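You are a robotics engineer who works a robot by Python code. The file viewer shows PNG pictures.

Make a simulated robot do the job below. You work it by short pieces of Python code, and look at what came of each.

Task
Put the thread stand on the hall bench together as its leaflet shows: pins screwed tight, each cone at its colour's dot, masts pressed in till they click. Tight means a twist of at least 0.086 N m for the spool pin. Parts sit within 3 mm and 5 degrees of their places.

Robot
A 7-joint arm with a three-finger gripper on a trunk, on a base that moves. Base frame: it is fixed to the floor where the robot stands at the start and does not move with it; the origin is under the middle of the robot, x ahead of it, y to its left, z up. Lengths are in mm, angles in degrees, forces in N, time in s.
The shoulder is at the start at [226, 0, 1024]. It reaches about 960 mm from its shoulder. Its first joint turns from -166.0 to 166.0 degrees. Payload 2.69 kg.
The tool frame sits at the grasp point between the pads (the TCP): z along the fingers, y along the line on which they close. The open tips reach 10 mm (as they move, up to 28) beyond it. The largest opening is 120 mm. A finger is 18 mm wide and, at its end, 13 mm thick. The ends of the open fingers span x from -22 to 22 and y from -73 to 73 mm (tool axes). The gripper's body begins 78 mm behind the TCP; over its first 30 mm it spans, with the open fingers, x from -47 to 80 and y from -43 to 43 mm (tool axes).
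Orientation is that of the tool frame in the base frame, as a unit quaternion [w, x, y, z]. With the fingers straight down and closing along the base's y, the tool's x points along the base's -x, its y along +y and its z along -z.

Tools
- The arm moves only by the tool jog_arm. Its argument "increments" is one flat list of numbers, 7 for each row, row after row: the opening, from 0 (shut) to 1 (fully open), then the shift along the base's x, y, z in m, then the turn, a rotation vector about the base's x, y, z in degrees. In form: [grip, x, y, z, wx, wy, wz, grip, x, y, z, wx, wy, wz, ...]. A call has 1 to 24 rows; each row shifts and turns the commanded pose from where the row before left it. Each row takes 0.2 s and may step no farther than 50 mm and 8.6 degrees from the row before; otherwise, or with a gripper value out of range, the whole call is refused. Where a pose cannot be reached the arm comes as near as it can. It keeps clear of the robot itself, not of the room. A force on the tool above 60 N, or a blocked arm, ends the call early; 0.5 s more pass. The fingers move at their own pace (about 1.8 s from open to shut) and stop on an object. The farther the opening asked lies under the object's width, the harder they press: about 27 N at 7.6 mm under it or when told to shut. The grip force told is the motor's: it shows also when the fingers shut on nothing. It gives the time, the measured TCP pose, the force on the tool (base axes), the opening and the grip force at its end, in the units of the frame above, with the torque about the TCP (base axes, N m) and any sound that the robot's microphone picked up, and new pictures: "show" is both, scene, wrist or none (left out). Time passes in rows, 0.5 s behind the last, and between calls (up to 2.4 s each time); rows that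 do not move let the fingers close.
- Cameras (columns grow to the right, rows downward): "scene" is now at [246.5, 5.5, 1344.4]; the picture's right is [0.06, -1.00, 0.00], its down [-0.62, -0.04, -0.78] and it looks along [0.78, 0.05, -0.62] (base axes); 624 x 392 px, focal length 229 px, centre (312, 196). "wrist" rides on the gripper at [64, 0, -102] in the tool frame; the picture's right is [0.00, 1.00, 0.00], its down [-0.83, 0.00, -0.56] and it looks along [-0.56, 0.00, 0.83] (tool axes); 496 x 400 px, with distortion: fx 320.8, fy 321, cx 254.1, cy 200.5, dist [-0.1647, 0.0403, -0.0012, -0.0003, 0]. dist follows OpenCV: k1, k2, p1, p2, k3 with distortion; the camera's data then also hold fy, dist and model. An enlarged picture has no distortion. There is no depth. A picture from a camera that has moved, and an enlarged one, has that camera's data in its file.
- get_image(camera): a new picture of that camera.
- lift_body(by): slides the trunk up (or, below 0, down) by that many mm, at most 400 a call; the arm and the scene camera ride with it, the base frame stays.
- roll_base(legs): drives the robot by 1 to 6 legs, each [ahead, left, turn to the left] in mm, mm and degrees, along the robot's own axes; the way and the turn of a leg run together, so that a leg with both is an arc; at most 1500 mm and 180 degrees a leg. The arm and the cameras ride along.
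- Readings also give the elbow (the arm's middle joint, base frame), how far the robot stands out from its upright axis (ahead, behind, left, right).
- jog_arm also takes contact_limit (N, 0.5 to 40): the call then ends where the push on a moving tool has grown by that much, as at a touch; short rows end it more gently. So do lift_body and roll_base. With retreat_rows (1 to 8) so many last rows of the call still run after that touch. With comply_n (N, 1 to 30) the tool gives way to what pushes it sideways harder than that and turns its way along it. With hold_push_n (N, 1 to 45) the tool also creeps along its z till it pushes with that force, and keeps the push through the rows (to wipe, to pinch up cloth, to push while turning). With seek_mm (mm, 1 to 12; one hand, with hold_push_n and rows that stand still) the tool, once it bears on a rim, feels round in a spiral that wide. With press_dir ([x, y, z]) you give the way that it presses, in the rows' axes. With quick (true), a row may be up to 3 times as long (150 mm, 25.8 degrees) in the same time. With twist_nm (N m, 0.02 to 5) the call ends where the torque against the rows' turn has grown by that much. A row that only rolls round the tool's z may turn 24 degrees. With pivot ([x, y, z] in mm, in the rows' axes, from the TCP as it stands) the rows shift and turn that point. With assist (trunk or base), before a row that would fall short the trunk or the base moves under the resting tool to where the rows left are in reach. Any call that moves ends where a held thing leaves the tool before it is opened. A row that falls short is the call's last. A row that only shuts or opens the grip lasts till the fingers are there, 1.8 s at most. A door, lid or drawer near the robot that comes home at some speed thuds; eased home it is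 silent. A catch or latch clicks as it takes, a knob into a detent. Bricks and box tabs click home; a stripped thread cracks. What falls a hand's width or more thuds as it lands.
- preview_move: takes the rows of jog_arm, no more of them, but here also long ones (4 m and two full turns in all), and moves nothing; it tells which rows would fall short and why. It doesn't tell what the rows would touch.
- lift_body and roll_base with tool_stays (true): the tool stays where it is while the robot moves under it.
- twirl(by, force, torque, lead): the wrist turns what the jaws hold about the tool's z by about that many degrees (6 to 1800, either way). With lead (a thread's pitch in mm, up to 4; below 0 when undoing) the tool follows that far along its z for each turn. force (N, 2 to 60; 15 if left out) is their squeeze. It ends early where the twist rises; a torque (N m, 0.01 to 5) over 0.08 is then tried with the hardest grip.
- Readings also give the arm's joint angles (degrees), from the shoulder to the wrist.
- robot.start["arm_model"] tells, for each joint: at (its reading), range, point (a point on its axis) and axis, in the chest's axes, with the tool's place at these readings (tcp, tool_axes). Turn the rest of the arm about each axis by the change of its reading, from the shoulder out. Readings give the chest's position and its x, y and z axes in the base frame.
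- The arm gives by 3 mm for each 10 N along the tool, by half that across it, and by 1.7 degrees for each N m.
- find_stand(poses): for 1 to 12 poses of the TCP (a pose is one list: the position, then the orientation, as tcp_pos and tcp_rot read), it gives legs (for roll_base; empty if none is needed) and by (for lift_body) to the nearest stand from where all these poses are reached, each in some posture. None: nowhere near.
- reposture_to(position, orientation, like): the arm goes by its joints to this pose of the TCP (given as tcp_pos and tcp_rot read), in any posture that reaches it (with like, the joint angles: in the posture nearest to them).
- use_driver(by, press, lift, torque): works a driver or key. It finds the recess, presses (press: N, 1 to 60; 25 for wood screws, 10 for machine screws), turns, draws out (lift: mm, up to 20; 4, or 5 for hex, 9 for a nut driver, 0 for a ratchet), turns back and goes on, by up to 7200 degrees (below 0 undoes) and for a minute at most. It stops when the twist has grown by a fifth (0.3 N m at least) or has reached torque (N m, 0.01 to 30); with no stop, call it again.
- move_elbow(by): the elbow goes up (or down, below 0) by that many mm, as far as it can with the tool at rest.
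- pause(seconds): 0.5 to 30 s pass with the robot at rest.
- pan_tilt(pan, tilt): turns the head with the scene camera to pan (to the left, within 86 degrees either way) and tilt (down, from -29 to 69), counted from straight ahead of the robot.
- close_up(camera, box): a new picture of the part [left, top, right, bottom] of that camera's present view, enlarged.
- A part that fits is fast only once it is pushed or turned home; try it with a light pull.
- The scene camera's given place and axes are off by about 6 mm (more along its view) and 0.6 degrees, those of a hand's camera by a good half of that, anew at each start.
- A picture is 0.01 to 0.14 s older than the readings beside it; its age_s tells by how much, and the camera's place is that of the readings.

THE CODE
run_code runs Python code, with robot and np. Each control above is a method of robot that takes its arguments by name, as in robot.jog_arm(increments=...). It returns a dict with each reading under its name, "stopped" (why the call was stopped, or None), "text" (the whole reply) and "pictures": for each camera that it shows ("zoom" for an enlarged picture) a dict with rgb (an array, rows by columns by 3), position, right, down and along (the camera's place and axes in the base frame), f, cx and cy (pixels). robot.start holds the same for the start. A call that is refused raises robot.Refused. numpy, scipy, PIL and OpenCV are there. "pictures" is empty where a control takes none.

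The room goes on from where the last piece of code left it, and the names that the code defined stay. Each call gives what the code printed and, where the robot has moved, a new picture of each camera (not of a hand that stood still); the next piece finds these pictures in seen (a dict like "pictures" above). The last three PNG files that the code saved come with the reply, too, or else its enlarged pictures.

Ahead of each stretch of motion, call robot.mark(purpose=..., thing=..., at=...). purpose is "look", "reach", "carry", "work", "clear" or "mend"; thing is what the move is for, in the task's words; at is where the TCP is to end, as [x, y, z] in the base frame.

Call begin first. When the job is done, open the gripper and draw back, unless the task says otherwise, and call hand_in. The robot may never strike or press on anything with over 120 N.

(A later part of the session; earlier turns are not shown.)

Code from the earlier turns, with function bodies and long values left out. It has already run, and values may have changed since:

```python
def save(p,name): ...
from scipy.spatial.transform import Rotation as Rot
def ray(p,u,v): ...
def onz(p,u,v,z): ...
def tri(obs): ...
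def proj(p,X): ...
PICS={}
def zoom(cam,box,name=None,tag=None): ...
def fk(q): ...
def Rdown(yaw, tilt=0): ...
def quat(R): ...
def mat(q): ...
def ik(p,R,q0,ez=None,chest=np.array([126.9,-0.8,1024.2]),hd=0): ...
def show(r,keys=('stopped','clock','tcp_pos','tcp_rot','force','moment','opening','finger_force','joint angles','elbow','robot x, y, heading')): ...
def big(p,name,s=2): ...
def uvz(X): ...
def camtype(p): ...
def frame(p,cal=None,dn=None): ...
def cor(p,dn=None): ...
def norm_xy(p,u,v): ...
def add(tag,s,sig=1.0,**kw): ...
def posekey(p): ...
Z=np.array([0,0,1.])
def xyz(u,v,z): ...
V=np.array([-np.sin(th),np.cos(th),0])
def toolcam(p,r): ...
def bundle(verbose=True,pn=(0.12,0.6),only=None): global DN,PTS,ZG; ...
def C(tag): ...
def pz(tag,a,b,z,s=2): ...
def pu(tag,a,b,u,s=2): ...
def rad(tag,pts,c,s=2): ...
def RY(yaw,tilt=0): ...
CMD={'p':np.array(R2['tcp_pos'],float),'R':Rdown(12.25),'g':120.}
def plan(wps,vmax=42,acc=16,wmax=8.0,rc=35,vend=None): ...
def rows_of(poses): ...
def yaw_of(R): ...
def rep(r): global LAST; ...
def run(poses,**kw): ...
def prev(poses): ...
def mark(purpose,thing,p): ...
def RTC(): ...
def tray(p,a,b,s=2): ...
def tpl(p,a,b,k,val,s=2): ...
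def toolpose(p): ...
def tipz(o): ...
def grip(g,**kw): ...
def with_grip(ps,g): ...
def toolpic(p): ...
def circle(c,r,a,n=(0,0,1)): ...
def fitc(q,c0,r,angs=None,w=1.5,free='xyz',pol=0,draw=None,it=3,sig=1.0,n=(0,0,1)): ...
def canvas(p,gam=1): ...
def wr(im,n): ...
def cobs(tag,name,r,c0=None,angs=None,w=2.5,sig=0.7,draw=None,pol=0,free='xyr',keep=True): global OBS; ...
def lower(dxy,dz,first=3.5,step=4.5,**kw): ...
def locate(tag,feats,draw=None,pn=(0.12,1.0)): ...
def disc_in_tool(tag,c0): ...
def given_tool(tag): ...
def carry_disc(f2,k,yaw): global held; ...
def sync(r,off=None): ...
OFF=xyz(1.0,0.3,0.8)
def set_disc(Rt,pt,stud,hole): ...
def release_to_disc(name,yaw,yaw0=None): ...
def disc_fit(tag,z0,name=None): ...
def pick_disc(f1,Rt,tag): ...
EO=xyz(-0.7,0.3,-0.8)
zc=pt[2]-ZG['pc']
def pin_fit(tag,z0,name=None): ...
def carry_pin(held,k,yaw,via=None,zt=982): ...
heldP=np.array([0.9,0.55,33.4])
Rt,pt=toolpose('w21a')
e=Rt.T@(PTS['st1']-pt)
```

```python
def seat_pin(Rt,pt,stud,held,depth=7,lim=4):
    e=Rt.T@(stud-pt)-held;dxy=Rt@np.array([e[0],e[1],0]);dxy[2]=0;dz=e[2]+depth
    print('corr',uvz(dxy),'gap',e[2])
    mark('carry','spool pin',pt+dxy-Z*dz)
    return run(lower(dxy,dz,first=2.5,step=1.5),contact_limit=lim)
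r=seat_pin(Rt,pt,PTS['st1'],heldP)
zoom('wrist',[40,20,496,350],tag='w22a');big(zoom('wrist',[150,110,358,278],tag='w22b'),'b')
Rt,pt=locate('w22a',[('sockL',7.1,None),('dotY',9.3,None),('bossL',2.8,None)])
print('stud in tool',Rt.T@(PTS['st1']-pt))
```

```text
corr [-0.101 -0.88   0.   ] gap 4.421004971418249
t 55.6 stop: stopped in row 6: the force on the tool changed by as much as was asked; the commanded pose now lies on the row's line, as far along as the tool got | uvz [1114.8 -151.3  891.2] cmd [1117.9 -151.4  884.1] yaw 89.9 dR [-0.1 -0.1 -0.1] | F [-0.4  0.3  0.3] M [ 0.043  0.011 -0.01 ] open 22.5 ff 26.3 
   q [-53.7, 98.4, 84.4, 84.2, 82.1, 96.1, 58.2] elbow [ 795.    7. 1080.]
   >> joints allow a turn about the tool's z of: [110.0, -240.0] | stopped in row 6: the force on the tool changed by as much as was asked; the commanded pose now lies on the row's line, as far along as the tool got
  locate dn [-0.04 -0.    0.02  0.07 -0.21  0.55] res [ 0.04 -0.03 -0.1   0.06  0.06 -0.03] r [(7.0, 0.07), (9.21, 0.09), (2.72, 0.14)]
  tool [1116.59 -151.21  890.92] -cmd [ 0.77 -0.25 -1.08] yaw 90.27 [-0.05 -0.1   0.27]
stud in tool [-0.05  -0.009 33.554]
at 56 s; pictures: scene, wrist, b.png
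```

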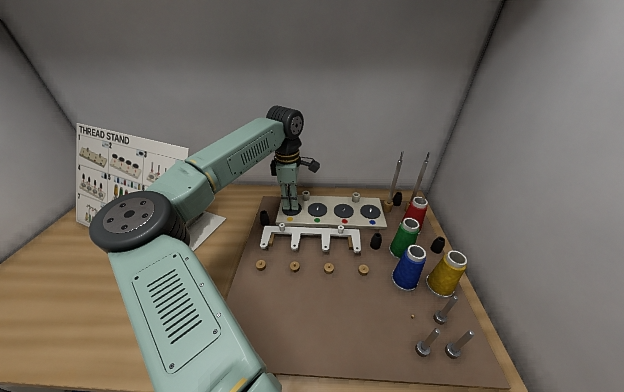

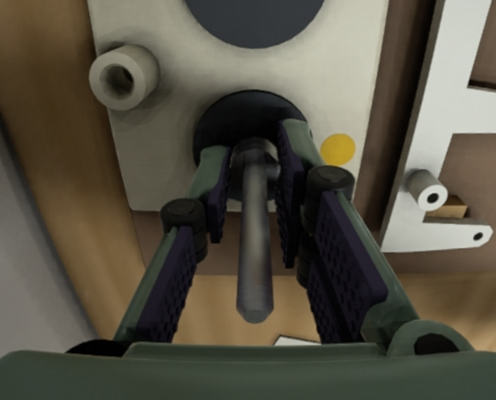

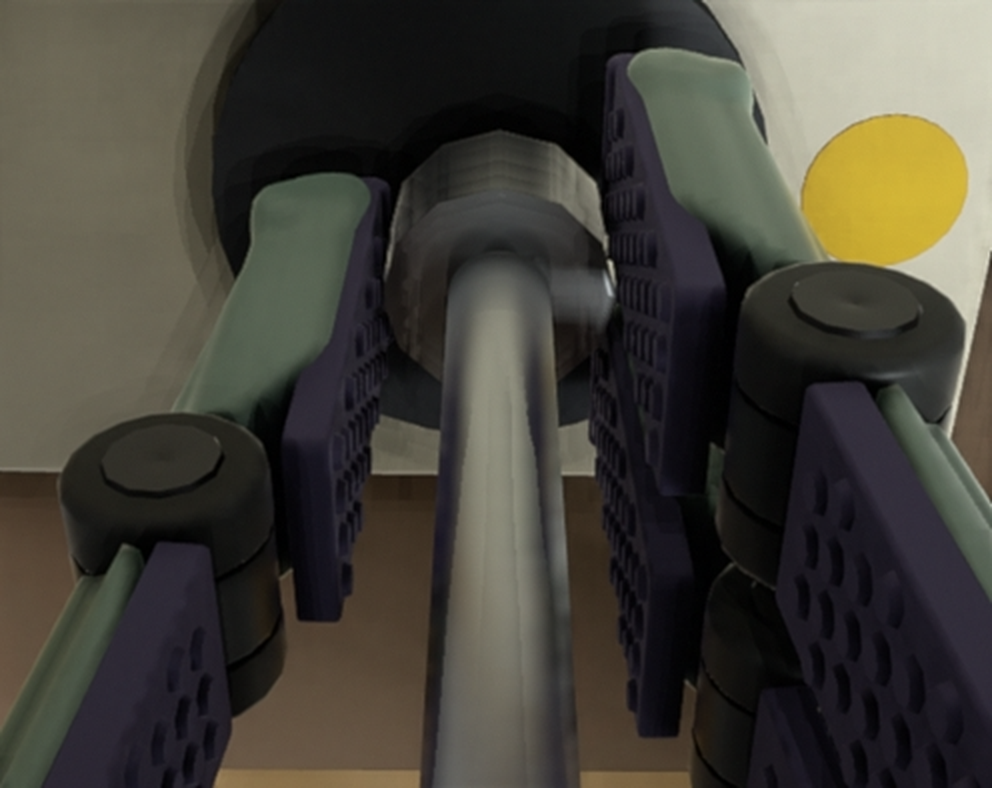

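```python
e=Rt.T@(PTS['st1']-pt)-heldP;dxy=Rt@np.array([e[0],e[1],0])*0.8;dxy[2]=0
mark('work','spool pin',pt+dxy-Z*2)
p=CMD['p']+dxy
r=run([(p,CMD['R'],14)]*5,hold_push_n=6)
zoom('wrist',[40,20,496,350],tag='w23a');big(zoom('wrist',[150,110,358,278],tag='w23b'),'b')
Rt,pt=locate('w23a',[('sockL',7.1,None),('dotY',9.3,None),('bossL',2.8,None)])
print('stud in tool',Rt.T@(PTS['st1']-pt))
```

```text
t 56.7 stop: None | uvz [1116.8 -151.   884.6] cmd [1116.3 -150.2  892. ] yaw 89.9 dR [-0.1 -0.3 -0.1] | F [0.4 2.1 5.6] M [0.024 0.107 0.02 ] open 22.5 ff 25.7 
   q [-53.8, 97.9, 84.9, 84.2, 82.6, 95.6, 58.4] elbow [ 793.    7. 1080.]
   >> mean force: [0.13, 0.69, 1.03] | joints allow a turn about the tool's z of: [110.0, -240.0]
  locate dn [ 0.06  0.06 -0.1   0.64 -0.69 -0.61] res [-0.02  0.04  0.02 -0.04  0.01 -0.01] r [(6.99, 0.08), (9.26, 0.07), (2.85, 0.11)]
  tool [1117.06 -149.96  885.03] -cmd [ 0.79  0.24 -6.97] yaw 90.29 [-0.   -0.23  0.29]
stud in tool [ 1.215  0.52  27.662]
at 57 s; pictures: scene, wrist, b.png
```

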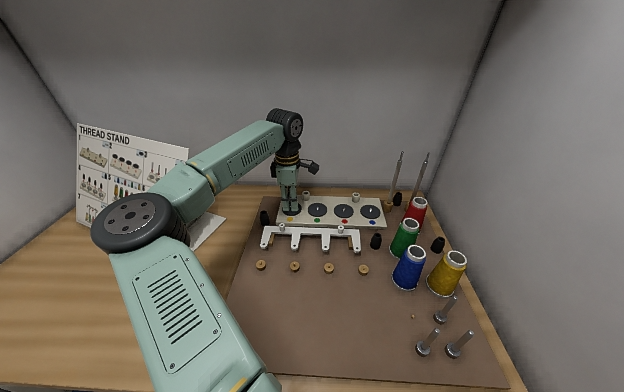

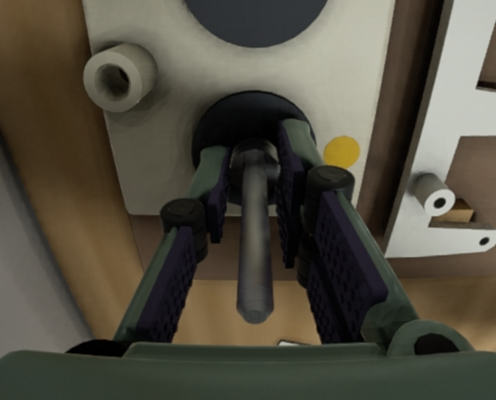

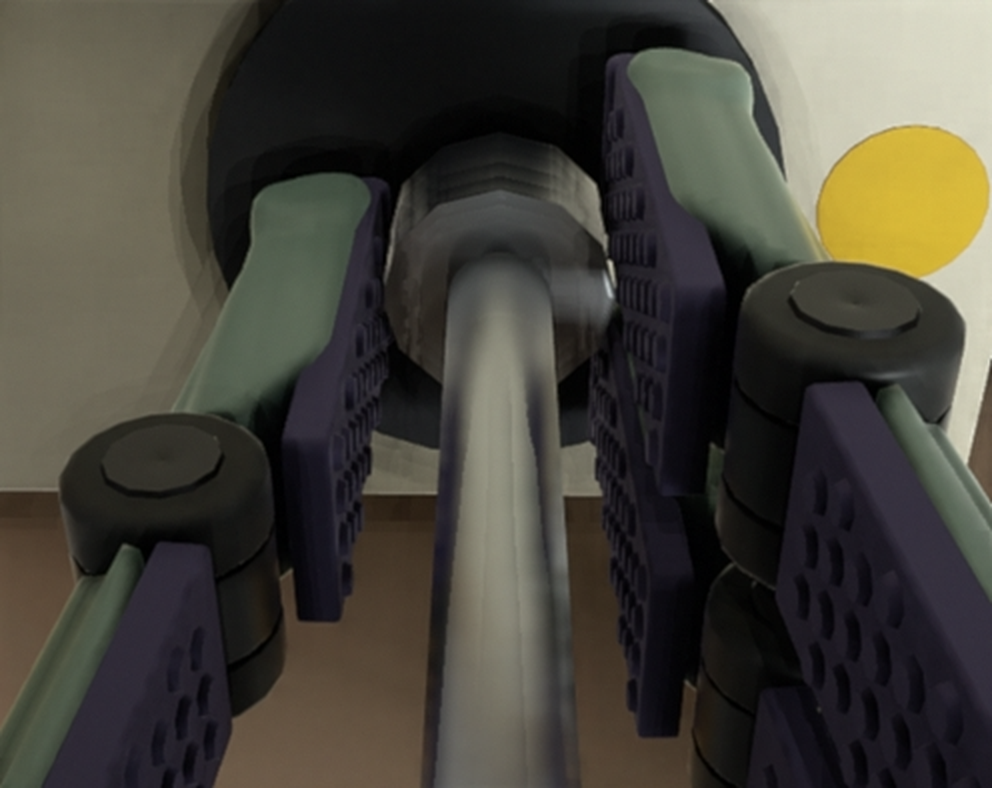

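```python
CMD['p']=CMD['p']*[1,1,0]+Z*(pt[2]+1.0-1.7)
def turn_about(off,deg,step=8.4,dz=0,g=None):
    """turn about the vertical through tool point off; deg>0 = clockwise from above"""
    c=CMD['p']+CMD['R']@np.array([off[0],off[1],0]);n=int(np.ceil(abs(deg)/step));out=[]
    for k in range(1,n+1):
        Rz=Rot.from_euler('z',-deg*k/n,degrees=True).as_matrix();out.append((c+Rz@(CMD['p']-c)-Z*dz*k/n,Rz@CMD['R'],CMD['g'] if g is None else g))
    return out
mark('work','spool pin',pt)
r=run(turn_about([1.1,0.55],90,dz=0.25),twist_nm=0.15)
zoom('wrist',[100,10,496,300],tag='w24a');big(zoom('wrist',[150,110,358,278],tag='w24b'),'b')
Rt,pt=locate('w24a',[('dotY',9.3,None),('dotG',9.3,None)])
print('stud in tool',Rt.T@(PTS['st1']-pt))
```

```text
t 59.3 stop: None | uvz [1118.7 -151.8  884.3] cmd [1116.8 -151.9  884.1] yaw 0.1 dR [0.1 0.1 0.1] | F [-0.   2.3  6. ] M [ 0.049 -0.011  0.   ] open 21.7 ff 26.6 
   q [-53.1, 96.2, 83.0, 83.8, 84.5, 97.7, 147.9] elbow [ 796.    7. 1069.]
   >> joints allow a turn about the tool's z of: [20.0, -330.0]
Traceback (most recent call last):
  File "code50", line 11, in <module>
    Rt,pt=locate('w24a',[('dotY',9.3,None),('dotG',9.3,None)])
          ~~~~~~^^^^^^^^^^^^^^^^^^^^^^^^^^^^^^^^^^^^^^^^^^^^^^
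  File "code31", line 7, in locate
    q=C(tag);c,rr,e,n=fitc(q,PTS[name],r_,angs,w=2.5 if it==0 else 1.0,free='xyr',it=3,draw=draw if it else None)
                      ~~~~^^^^^^^^^^^^^^^^^^^^^^^^^^^^^^^^^^^^^^^^^^^^^^^^^^^^^^^^^^^^^^^^^^^^^^^^^^^^^^^^^^^^^^^
  File "code27", line 23, in fitc
    E=np.array(E);rs=[ray(q,*e) for e in E];O=rs[0][0];D=np.array([d for o,d in rs]);nn=np.array(n,float)/np.linalg.norm(n)
                                              ~~^^^
IndexError: list index out of range
at 59 s; pictures: scene, wrist, b.png
```

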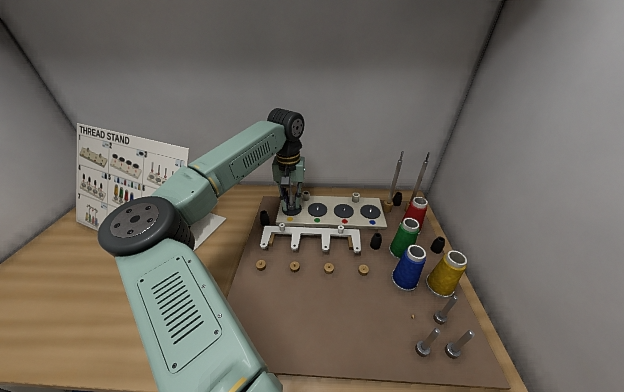

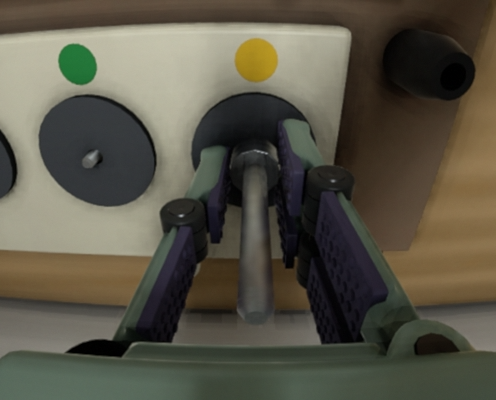

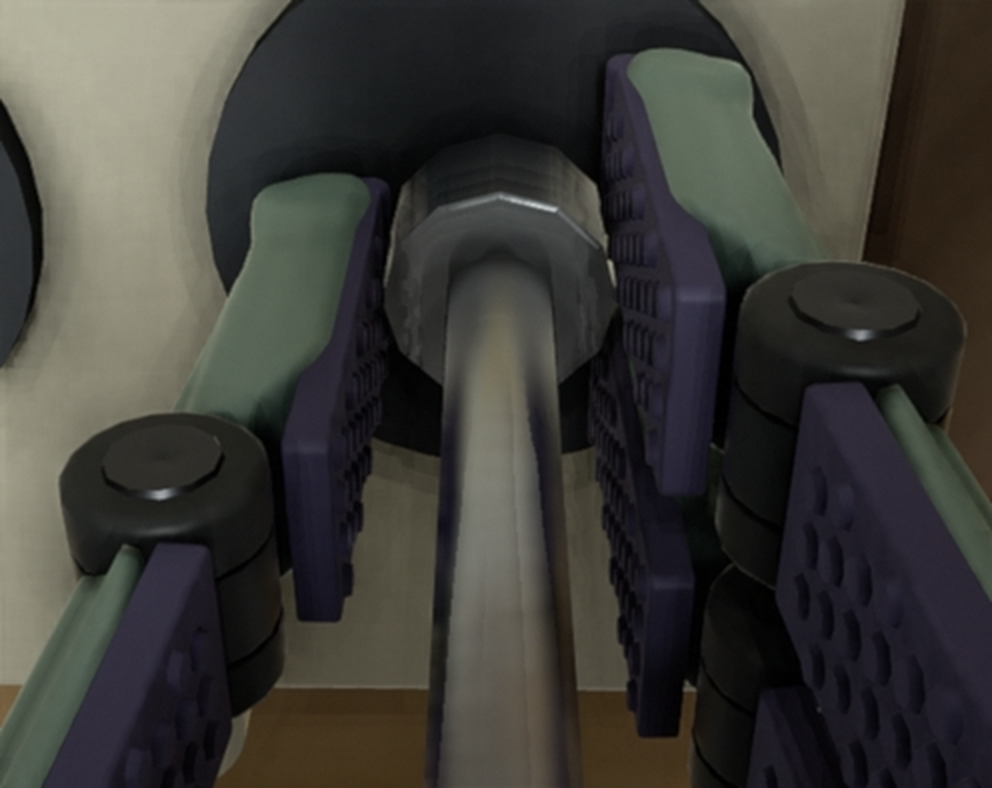

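```python
def roll(deg,g=None,step=22.5):
    n=int(np.ceil(abs(deg)/step));return [(CMD['p'].copy(),Rot.from_euler('z',-deg*k/n,degrees=True).as_matrix()@CMD['R'],CMD['g'] if g is None else g) for k in range(1,n+1)]
zoom('wrist',[20,10,496,300],tag='w24c')
Rt,pt=locate('w24c',[('dotY',9.3,None),('dotG',9.3,None)]);print('stud in tool',Rt.T@(PTS['st1']-pt))
cobs('w24c','hD',5,free='xyr',w=2,keep=False)
cen=CMD['p']+CMD['R']@np.array([1.1,0.55,0])+V*0.35+Z*0.8
R0_=CMD['R'].copy()
ps=[(CMD['p'].copy(),R0_,30),(cen,R0_,30)]+[(cen,Rot.from_euler('z',22.5*k,degrees=True).as_matrix()@R0_,30) for k in range(1,5)]
mark('work','spool pin',cen)
r=run(ps)
zoom('wrist',[40,20,496,350],tag='w25a');big(zoom('wrist',[150,110,358,278],tag='w25b'),'b')
Rt,pt=locate('w25a',[('sockL',7.1,None),('dotY',9.3,None),('bossL',2.8,None)]);print('stud in tool',Rt.T@(PTS['st1']-pt))
```

```text
locate dn [ 0.    0.1  -0.11  1.06 -0.24  0.48] res [ 0.   -0.09  0.01  0.09] r [(9.16, 0.06), (9.23, 0.06)]
  tool [1117.52 -151.67  884.54] -cmd [0.71 0.18 0.45] yaw 0.50 [0.07 0.2  0.5 ]
stud in tool [ 0.785  0.416 27.17 ]
   w24c hD [1070.09  -74.16  869.95] r 5.37 err 0.06 n 72
t 61.7 stop: None | uvz [1116.1 -150.8  881.8] cmd [1115.7 -151.   884.9] yaw 89.9 dR [-0.2 -0.  -0.1] | F [-0.4 -0.1  0.3] M [-0.022 -0.005  0.   ] open 30.0 ff 0.1 
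   q [-53.9, 98.8, 86.1, 84.4, 81.4, 94.7, 58.4] elbow [ 792.    8. 1081.]
   >> joints allow a turn about the tool's z of: [110.0, -240.0]
  locate dn [-0.   -0.05  0.11  0.72 -1.38  0.6 ] res [ 0.01 -0.08  0.04  0.12 -0.04 -0.06] r [(7.07, 0.11), (9.11, 0.13), (2.82, 0.11)]
  tool [1116.18 -150.83  882.87] -cmd [ 0.47  0.12 -2.01] yaw 90.23 [-0.08  0.19  0.23]
stud in tool [ 0.364 -0.56  25.498]
at 62 s; pictures: scene, wrist, b.png
```

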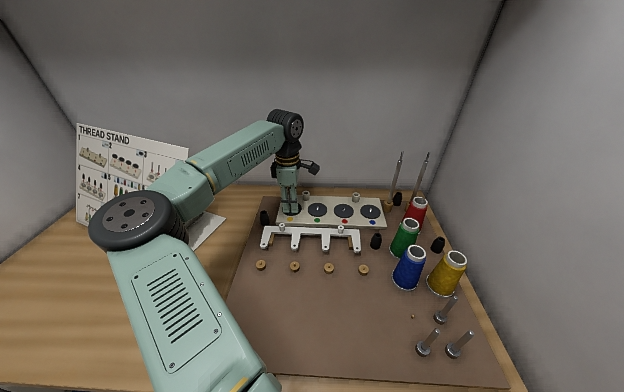

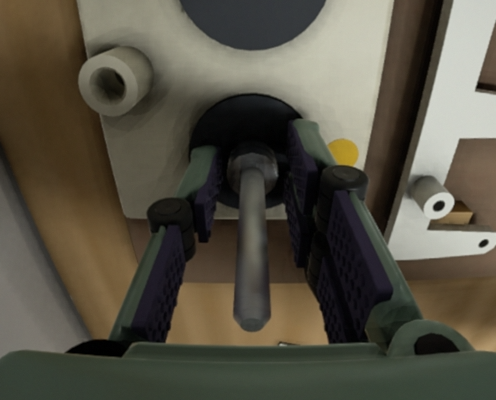

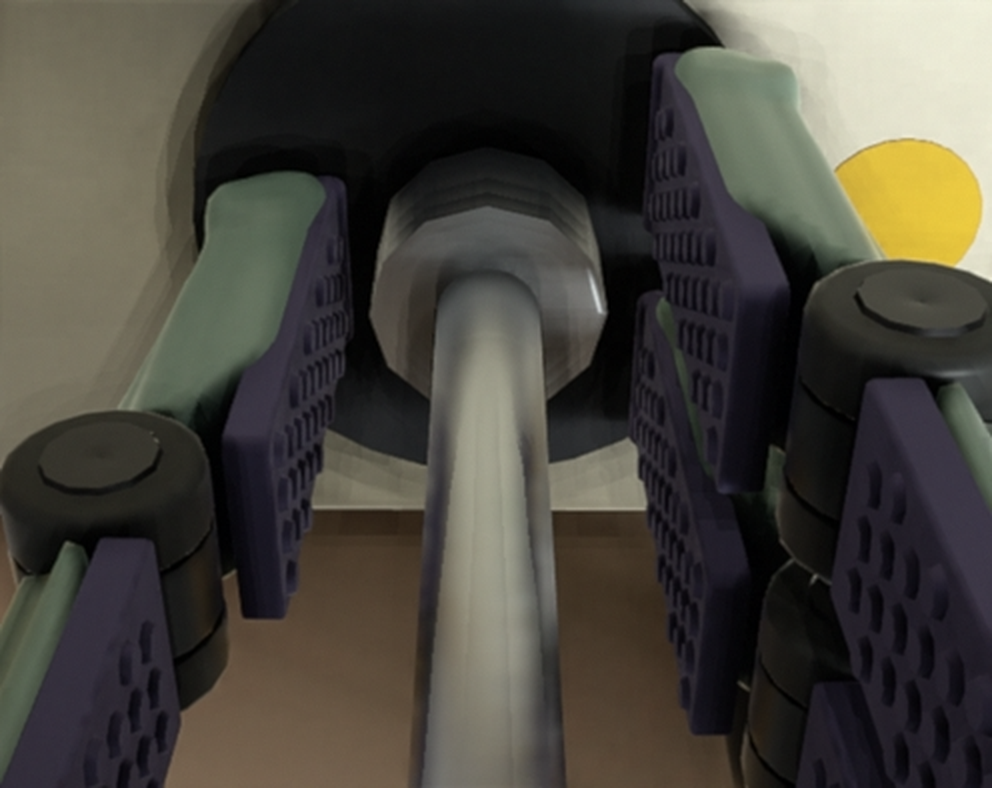

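```python
mark('work','spool pin',pt-Z*2.5)
r=robot.twirl(by=1080,force=20,torque=0.13,lead=1.0);print(r['text'])
def resync(r):
    CMD['p']=np.array(r['tcp_pos'],float)+OFF;CMD['R']=RY(yaw_of(mat(r['tcp_rot'])));CMD['g']=r['opening'];rep(r)
resync(r)
big(zoom('wrist',[40,20,496,350],tag='w26a'),'a');big(zoom('wrist',[150,110,358,278],tag='w26b'),'b');big(zoom('scene',[250,165,354,230],tag='s26a'),'c')
```

```text
clock: 130.3
tcp_pos: [1121.3, 99.5, 879.3]
tcp_rot: [0.001, 0.999, 0.033, 0.006]
force: [-0.2, 0.8, 0.3]
mean force: [-0.22, -0.08, -0.01]
moment: [0.04, 0.04, -0.04]
opening: 34.4
finger_force: 0.2
joint angles: [-54.2, 106.1, 94.5, 85.1, 73.6, 86.4, -21.4]
elbow: [766.7, 176.3, 1121.8]
trunk travel left (down, up): [-603.0, 10.0]
robot x, y, heading: [377.0, -175.0, 12.3]
stands out: [875.0, 306.0, 335.0, 306.0]
chest position: [497.2, -148.8, 1026.1]
chest axes: [[0.9773, 0.2118, 0.0], [-0.2118, 0.9773, 0.0], [0.0, 0.0, 1.0]]
head pan, tilt: [3.5, 38.4]
fingers rolled: 993.0
strokes: 9
stopped: the twist at the wrist rose to the torque asked for
t 130.3 stop: the twist at the wrist rose to the torque asked for | uvz [1115.6 -150.6  879.3] cmd [1116.6 -150.3  880.1] yaw -189.0 dR [-0.1 -0.7 -0. ] | F [-0.   0.8  0.3] M [ 0.048  0.03  -0.04 ] open 34.4 ff 0.2 
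   q [-54.2, 106.1, 94.5, 85.1, 73.6, 86.4, -21.4] elbow [ 787.    3. 1122.]
   >> mean force: [-0.22, -0.08, -0.01] | fingers rolled: 993.0 | strokes: 9 | stopped: the twist at the wrist rose to the torque asked for
at 130 s; pictures: scene, wrist, a.png, b.png, c.png
```

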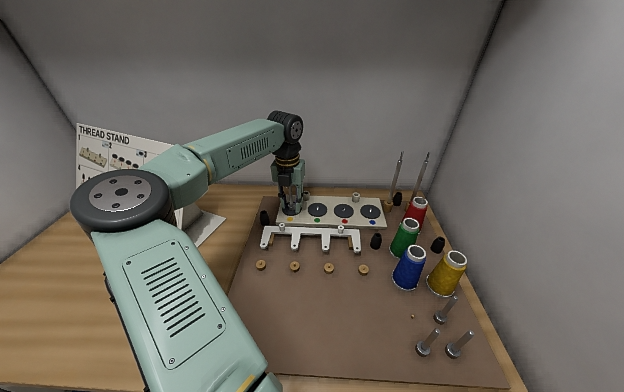

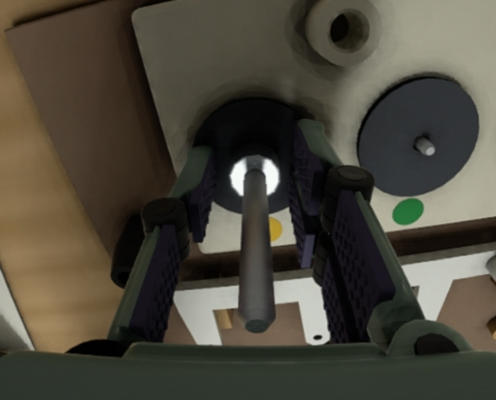

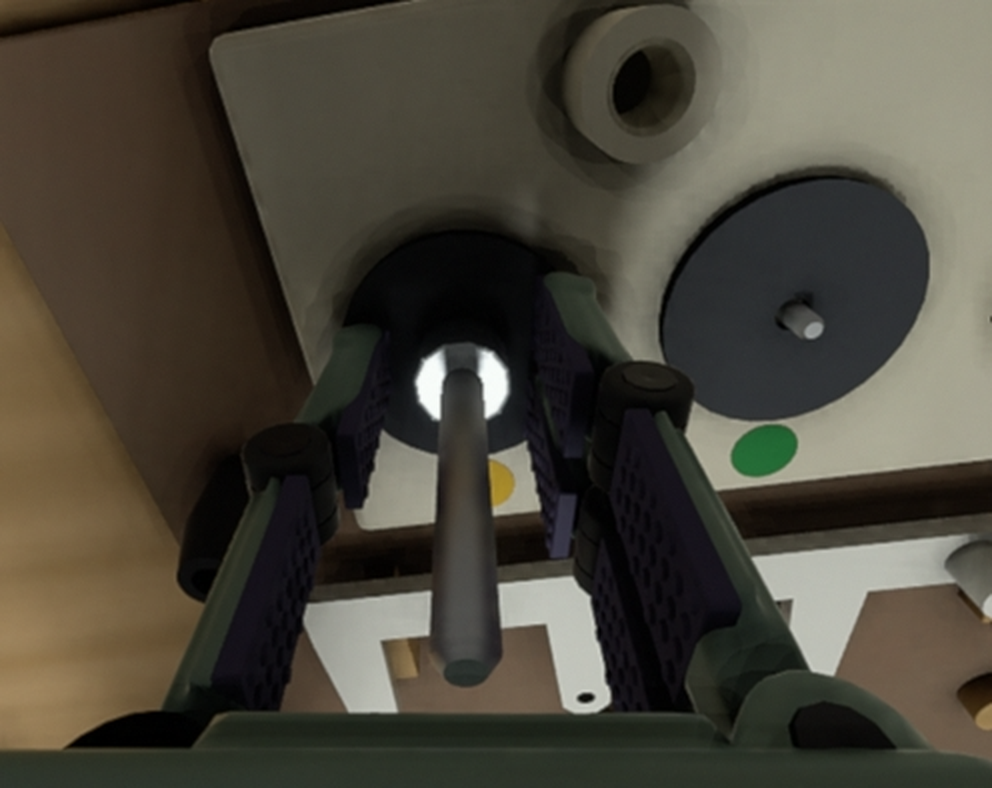

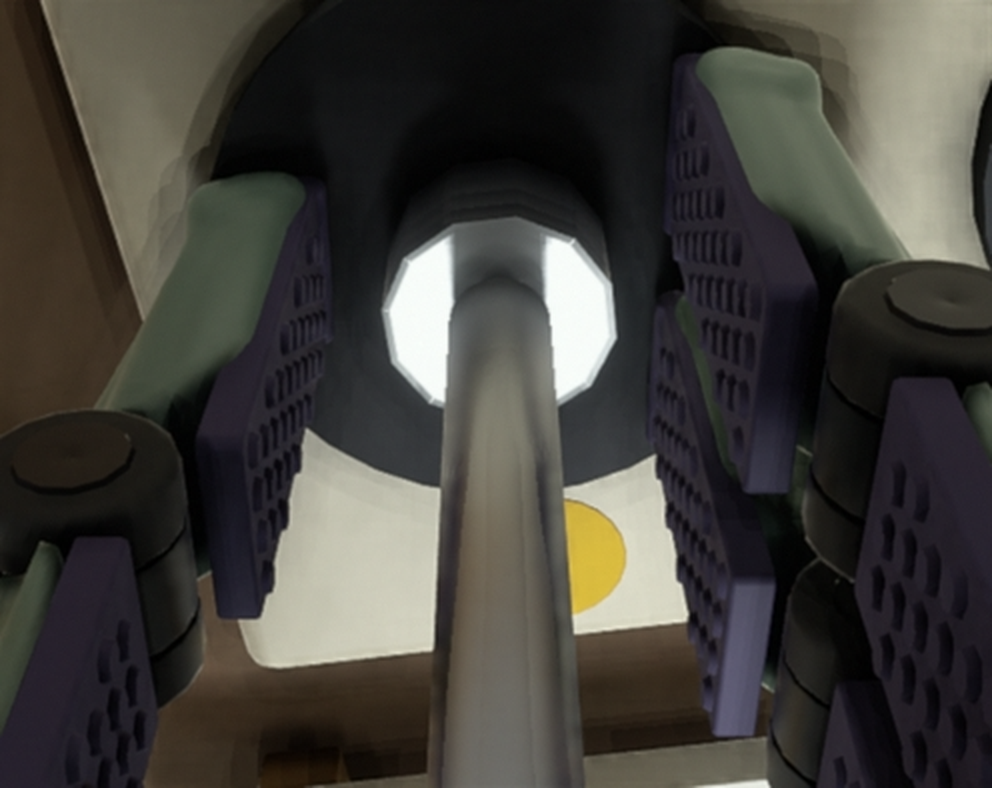

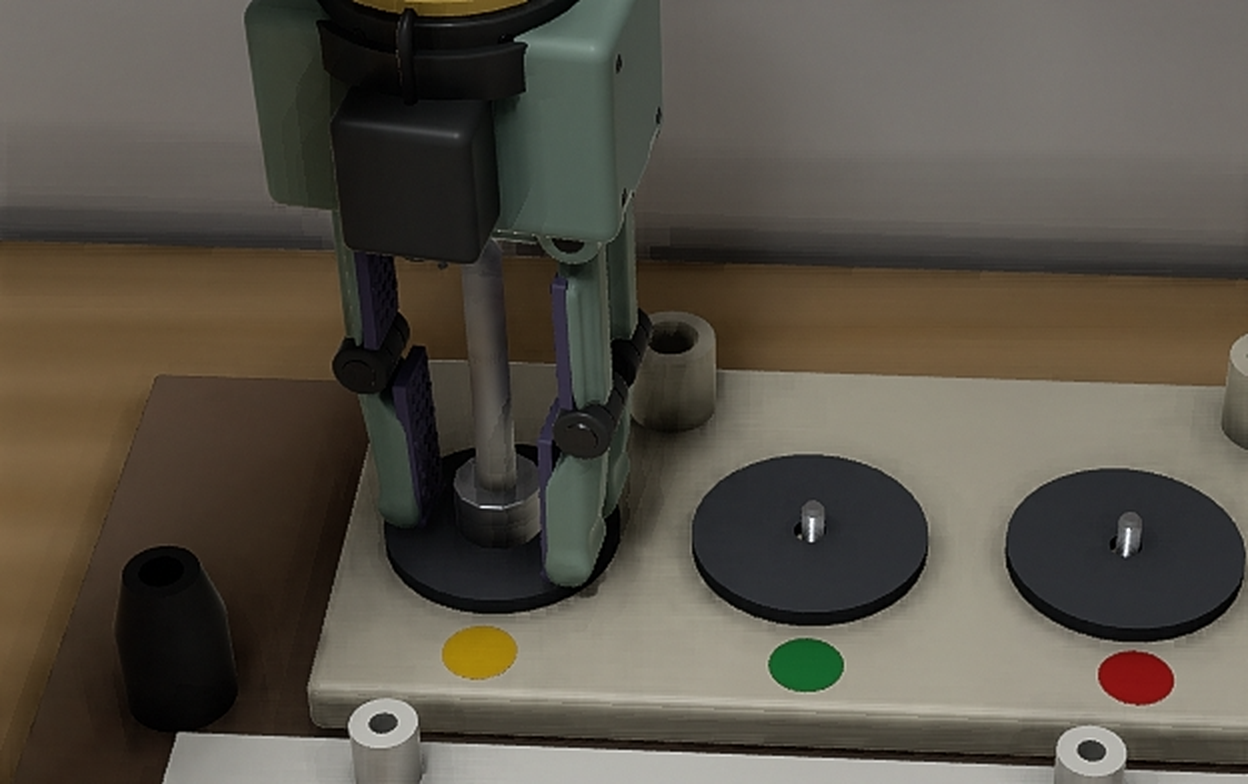

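```python
Rt,pt=locate('w26a',[('sockL',7.1,None),('dotG',9.3,None)]);e=Rt.T@(PTS['st1']-pt);print('stud in tool',e)
def axis_hit(tag,a,b,X,s=2):
    o,d=ray(C(tag),a/s,b/s);t=((X-o)[:2]@d[:2])/(d[:2]@d[:2]);P=o+t*d;return uvz(P),np.linalg.norm((P-X)[:2])
print('pin top',axis_hit('w26a',465,672,PTS['st1']),'collar top',axis_hit('w26b',500,314,PTS['st1']))
im=canvas('w26a',0.6)
print('disc2 top',fitc(C('w26a'),PTS['st2']-Z*8.5,31,np.r_[100:260:4],w=2.5,free='xyz',it=4,draw=im)); wr(im,'a')
print(axis_hit('s26a',497,485,PTS['st1']))
```

```text
locate dn [ 0.02  0.11 -0.09 -0.19 -1.13 -1.04] res [-0.06 -0.01  0.06 -0.01] r [(6.98, 0.14), (9.18, 0.1)]
  tool [1117.85 -149.79  880.68] -cmd [1.26 0.52 0.58] yaw -188.50 [-0.17 -0.68  0.48]
stud in tool [-1.246  1.489 23.3  ]
pin top (array([1116.796, -150.129,  939.123]), np.float64(1.0871954189853439)) collar top (array([1116.766, -150.331,  861.069]), np.float64(0.8828481513993345))
disc2 top (array([1142.652,   22.752,  851.755]), 31, 0.1103512655593164, 35)
(array([1116.614, -150.994,  861.172]), np.float64(0.21513555721460792))
at 130 s; pictures: a.png
```

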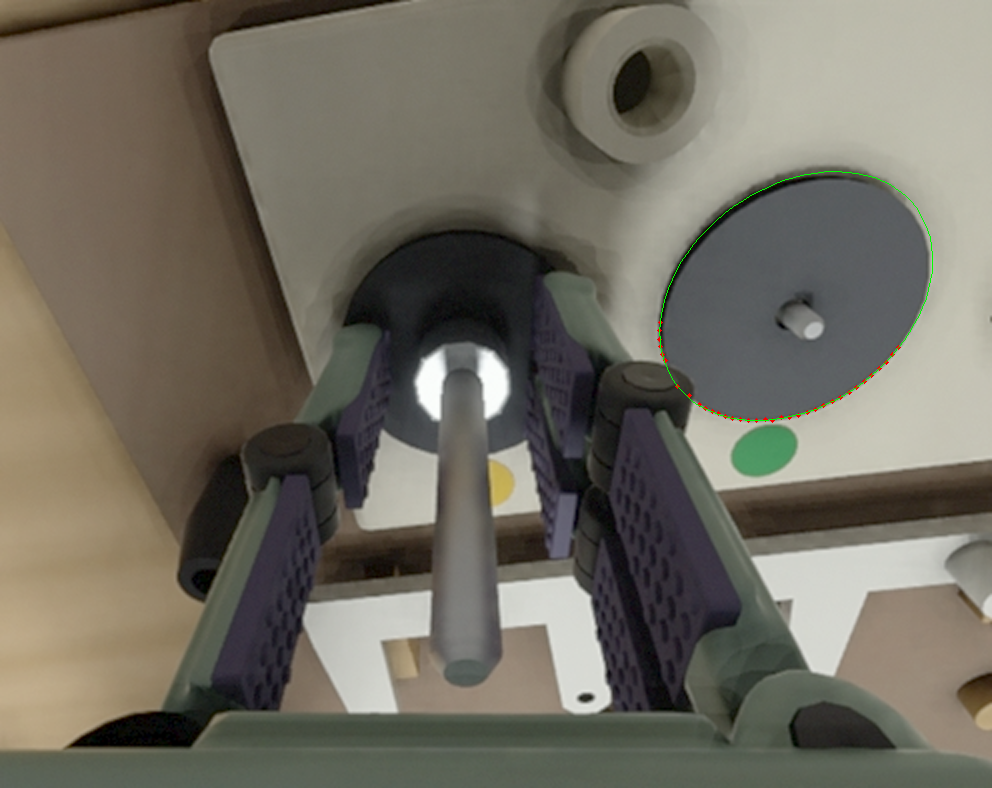

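```python
def true_R(r,Rt=None):
    Rm=mat(r['tcp_rot'])
    return Rm
CMD['R']=mat(LAST['tcp_rot']);CMD['p']=pt-EO
def to_pin(name,yaw=90,zt=985):
    c=uvz(CMD['p']);d=uvz(PTS[name]-EO);y0=yaw_of(CMD['R'])
    ps=plan([(xyz(c[0],c[1],zt),RY(y0),34),(xyz(d[0],d[1],zt),RY(yaw),34),(xyz(d[0],d[1],882),None,None)],rc=[20,30])
    prev(ps);mark('reach','spool pin',ps[-1][0]);return run(ps)
r=to_pin('pinBRc')
big(zoom('wrist',[150,70,358,238],tag='w27a'),'a');big(zoom('scene',[250,165,354,230],tag='s27a'),'c')
Rt,pt=toolpose('w27a');zc=pt[2]-ZG['pc'];print(uvz(pt-CMD['p']),zc)
def pin_fit2(tag,z0,name=None,w=3):
    im=canvas(tag,0.7);q=toolpic(tag)
    f=fitc(q,[0,0.5,z0],11.24,np.r_[70:150:3,210:290:3,-30:30:3],w=w,free='xy',it=5,draw=im);print('  collar',f)
    if name: wr(im,name)
    return f
f=pin_fit2('w27a',zc,'b')
```

```text
preview: 19 rows; every row is in reach
t 134.6 stop: None | uvz [ 808.4 -498.5  878.7] cmd [ 809.7 -497.9  882. ] yaw 90.3 dR [-0.2  0.1  0.3] | F [ 0.2  0.4 -0.3] M [-0.014 -0.017  0.04 ] open 34.4 ff 0.1 
   q [-25.1, 106.2, 81.6, 130.6, 72.2, 85.6, -16.8] elbow [ 880. -146. 1134.]
   >> joints allow a turn about the tool's z of: [190.0, -160.0]
[-0.084 -1.038 -1.053] 39.18877251611025
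  collar (array([-1.632,  1.432, 39.189]), 11.24, 0.17420222499659221, 64)
at 135 s; pictures: scene, wrist, a.png, c.png, b.png
```

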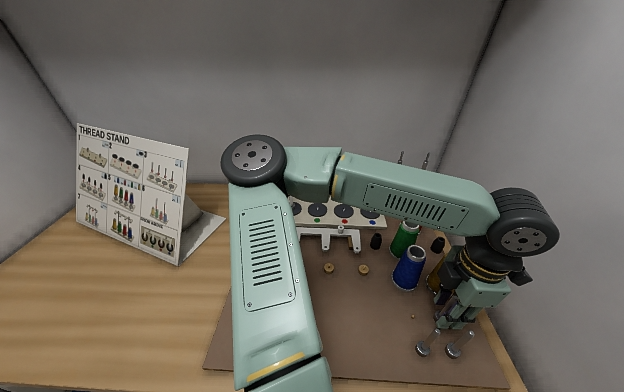

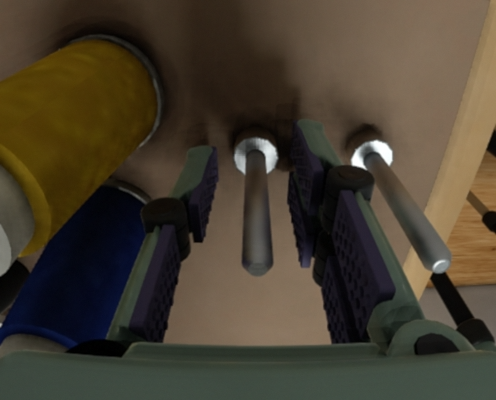

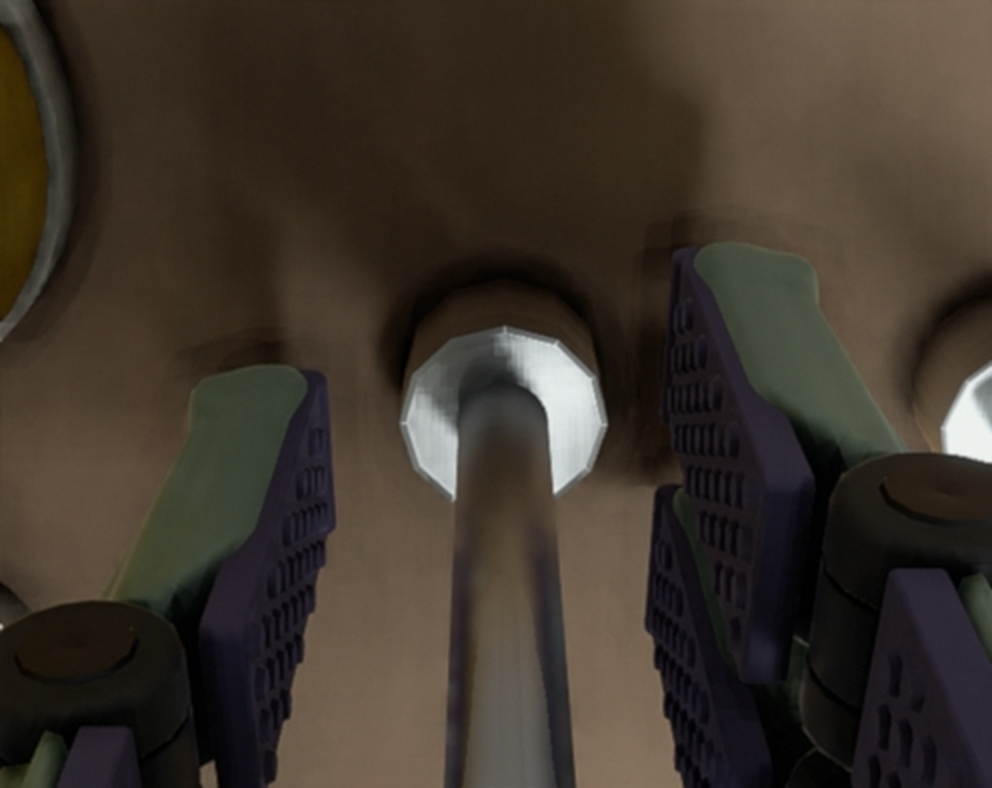

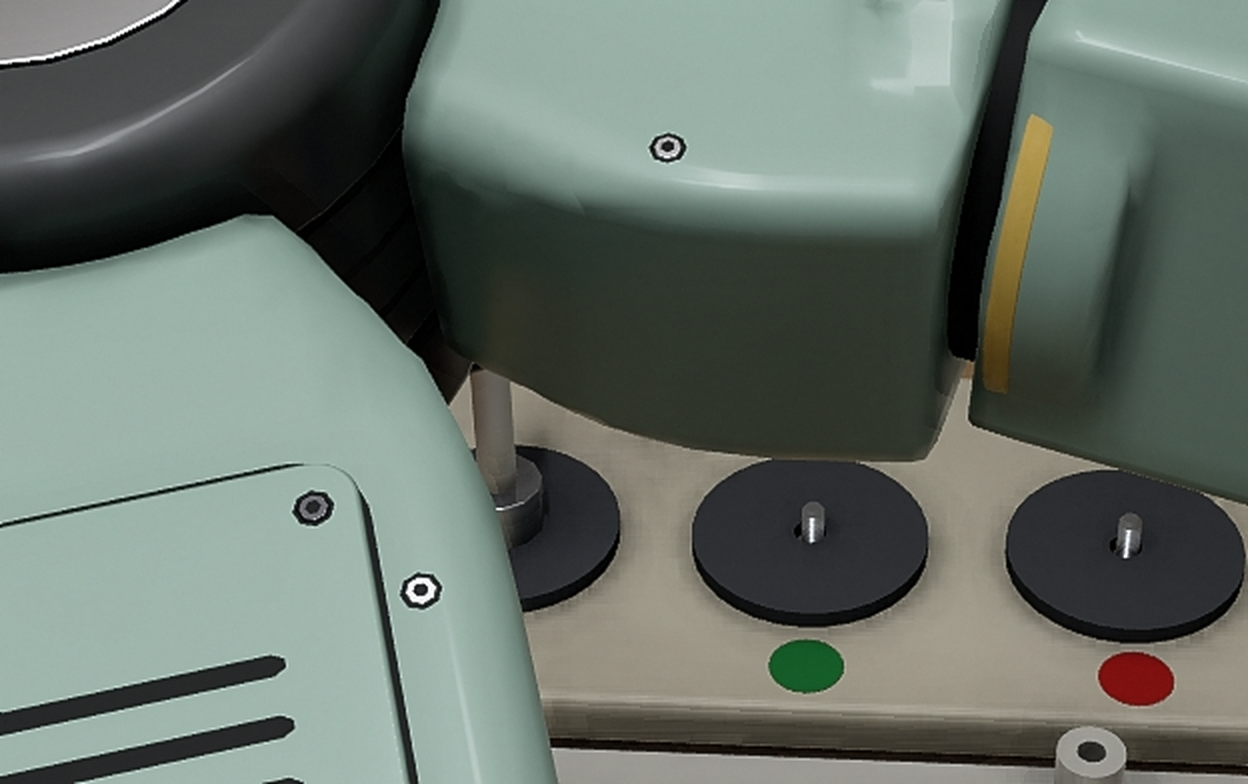

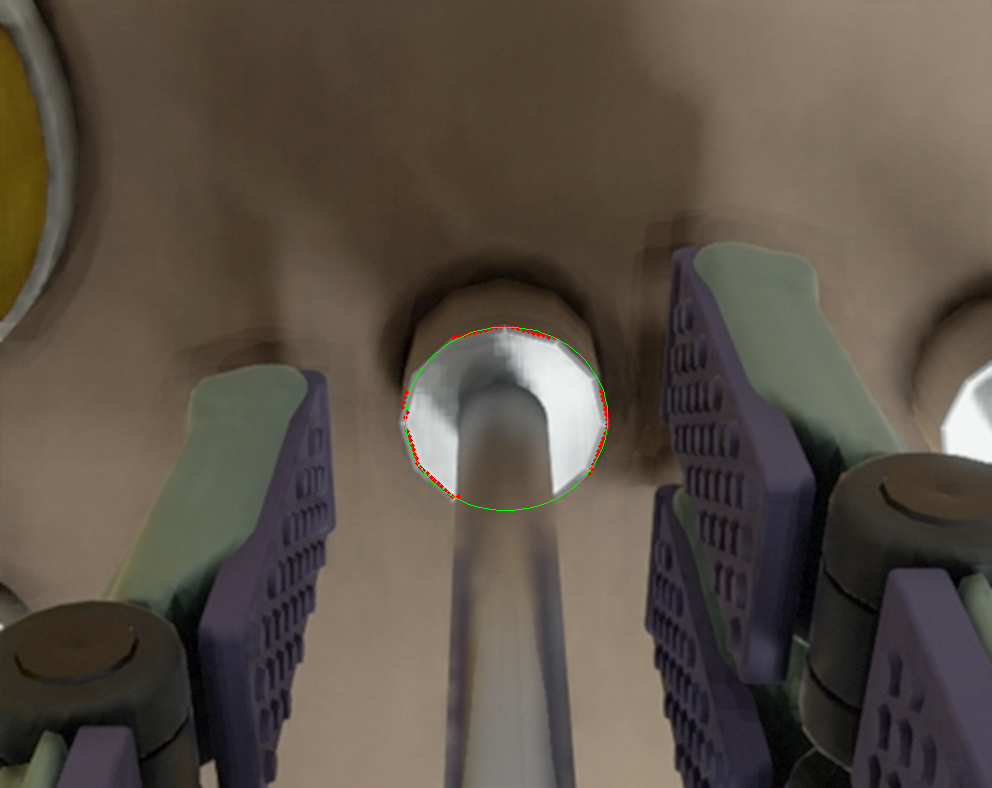

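```python
def grab_pin(Rt,e,zc,tag,k=(0.6,1.0),zaim=17.2):
    d=Rt@np.array([e[0]*k[0],(e[1]-0.5)*k[1],0]);d[2]=0
    goal=CMD['p']+d-Z*(zc-zaim)
    mark('reach','spool pin',goal+EO)
    r=run(with_grip(plan([(goal+Z*10,None,32),(goal,None,30)],acc=12),14))
    big(zoom('wrist',[150,110,358,278],tag=tag+'a'),'a');big(zoom('wrist',[130,140,378,345],tag=tag+'b'),'b');return r
r=grab_pin(Rt,[-1.8,1.25],zc,'w28')
```

```text
t 136.5 stop: None | uvz [ 807.8 -499.   858.2] cmd [ 809.  -496.8  860. ] yaw 90.2 dR [-0.1 -0.1  0.2] | F [ 2.5 -0.1  2.1] M [-0.002 -0.01  -0.03 ] open 22.3 ff 26.2 
   q [-24.9, 105.1, 84.6, 132.0, 75.3, 83.9, -17.5] elbow [ 884. -144. 1123.]
   >> joints allow a turn about the tool's z of: [190.0, -160.0]
at 137 s; pictures: scene, wrist, a.png, b.png
```

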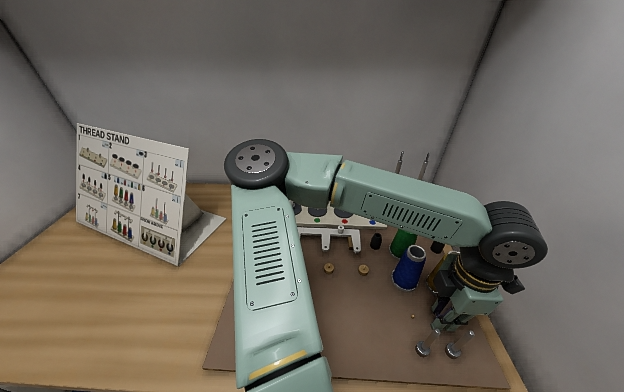

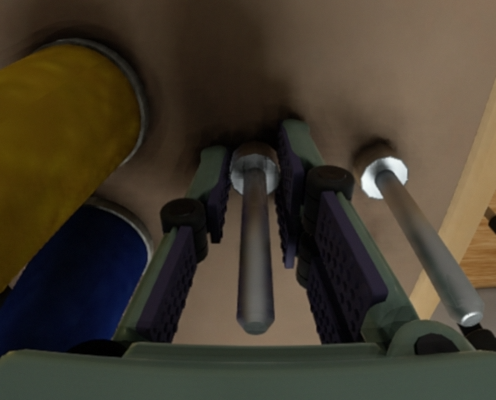

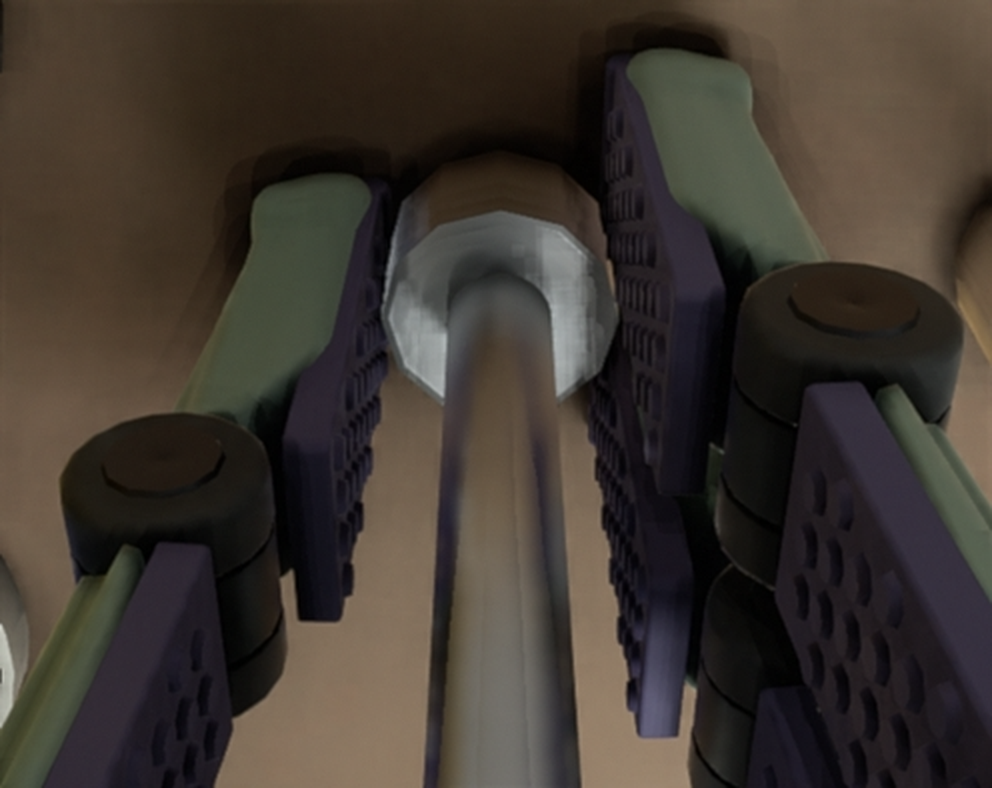

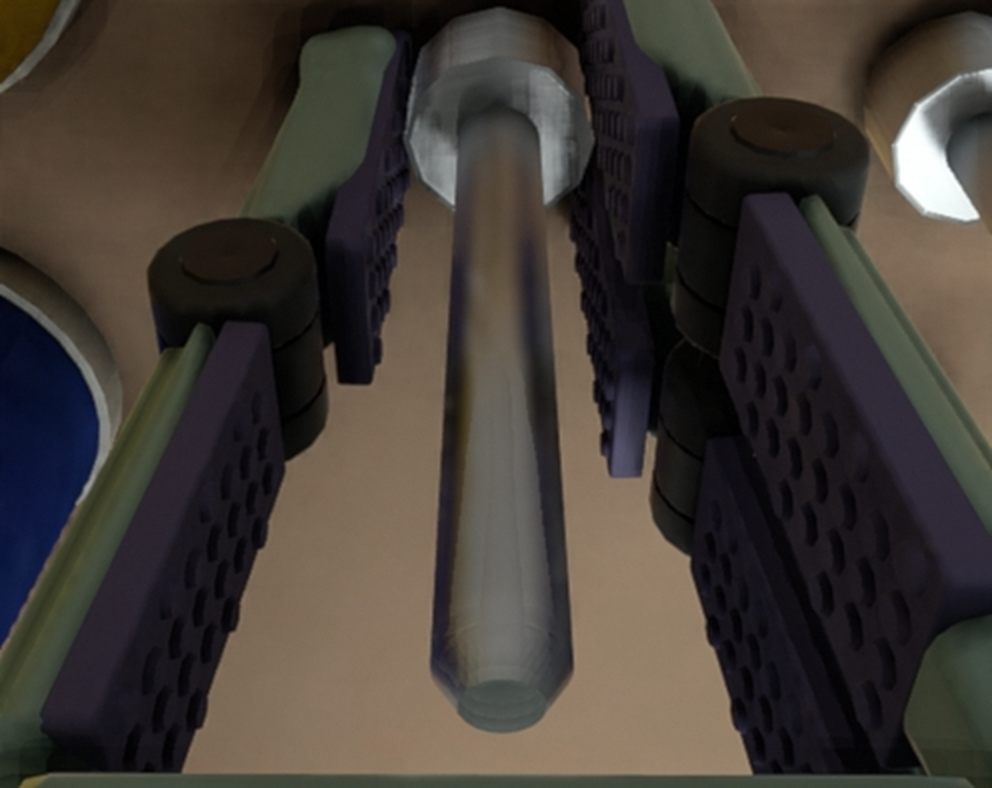

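```python
from scipy.optimize import brentq
def pin_in_hand(tag,cpx,tpx):
    fz=lambda z:tpl(tag+'a',*cpx,2,z)[0]-tpl(tag+'b',*tpx,2,z-75.8)[0]
    z=brentq(fz,5,30);c=tpl(tag+'a',*cpx,2,z);t=tpl(tag+'b',*tpx,2,z-75.8);print('  collar',c,'top',t);return c+[0,0,14.2]
print(pin_in_hand('w20',(500,295),(499,660)))
heldP=pin_in_hand('w28',(500.5,315),(502,705))
r=carry_pin(heldP,1,90,via=[(xyz(960,-380,982),None,None)])
big(zoom('wrist',[40,20,496,350],tag='w29a'),'a');big(zoom('wrist',[150,110,358,278],tag='w29b'),'b')
```

```text
collar [ 1.221  0.608 19.028] top [  1.221   0.339 -56.772]
[ 1.221  0.608 33.228]
  collar [ 0.728  0.648 15.945] top [  0.728   0.528 -59.855]
t 140.6 stop: None | uvz [1115.7 -232.5  889.7] cmd [1117.8 -232.5  892.3] yaw 90.0 dR [ 0.  0. -0.] | F [ 1.2 -0.3 -0.1] M [ 0.023 -0.036  0.03 ] open 22.3 ff 26.3 
   q [-46.7, 100.1, 86.0, 86.2, 80.2, 94.6, 49.3] elbow [ 825.  -24. 1085.]
   >> joints allow a turn about the tool's z of: [120.0, -230.0]
at 141 s; pictures: scene, wrist, a.png, b.png
```

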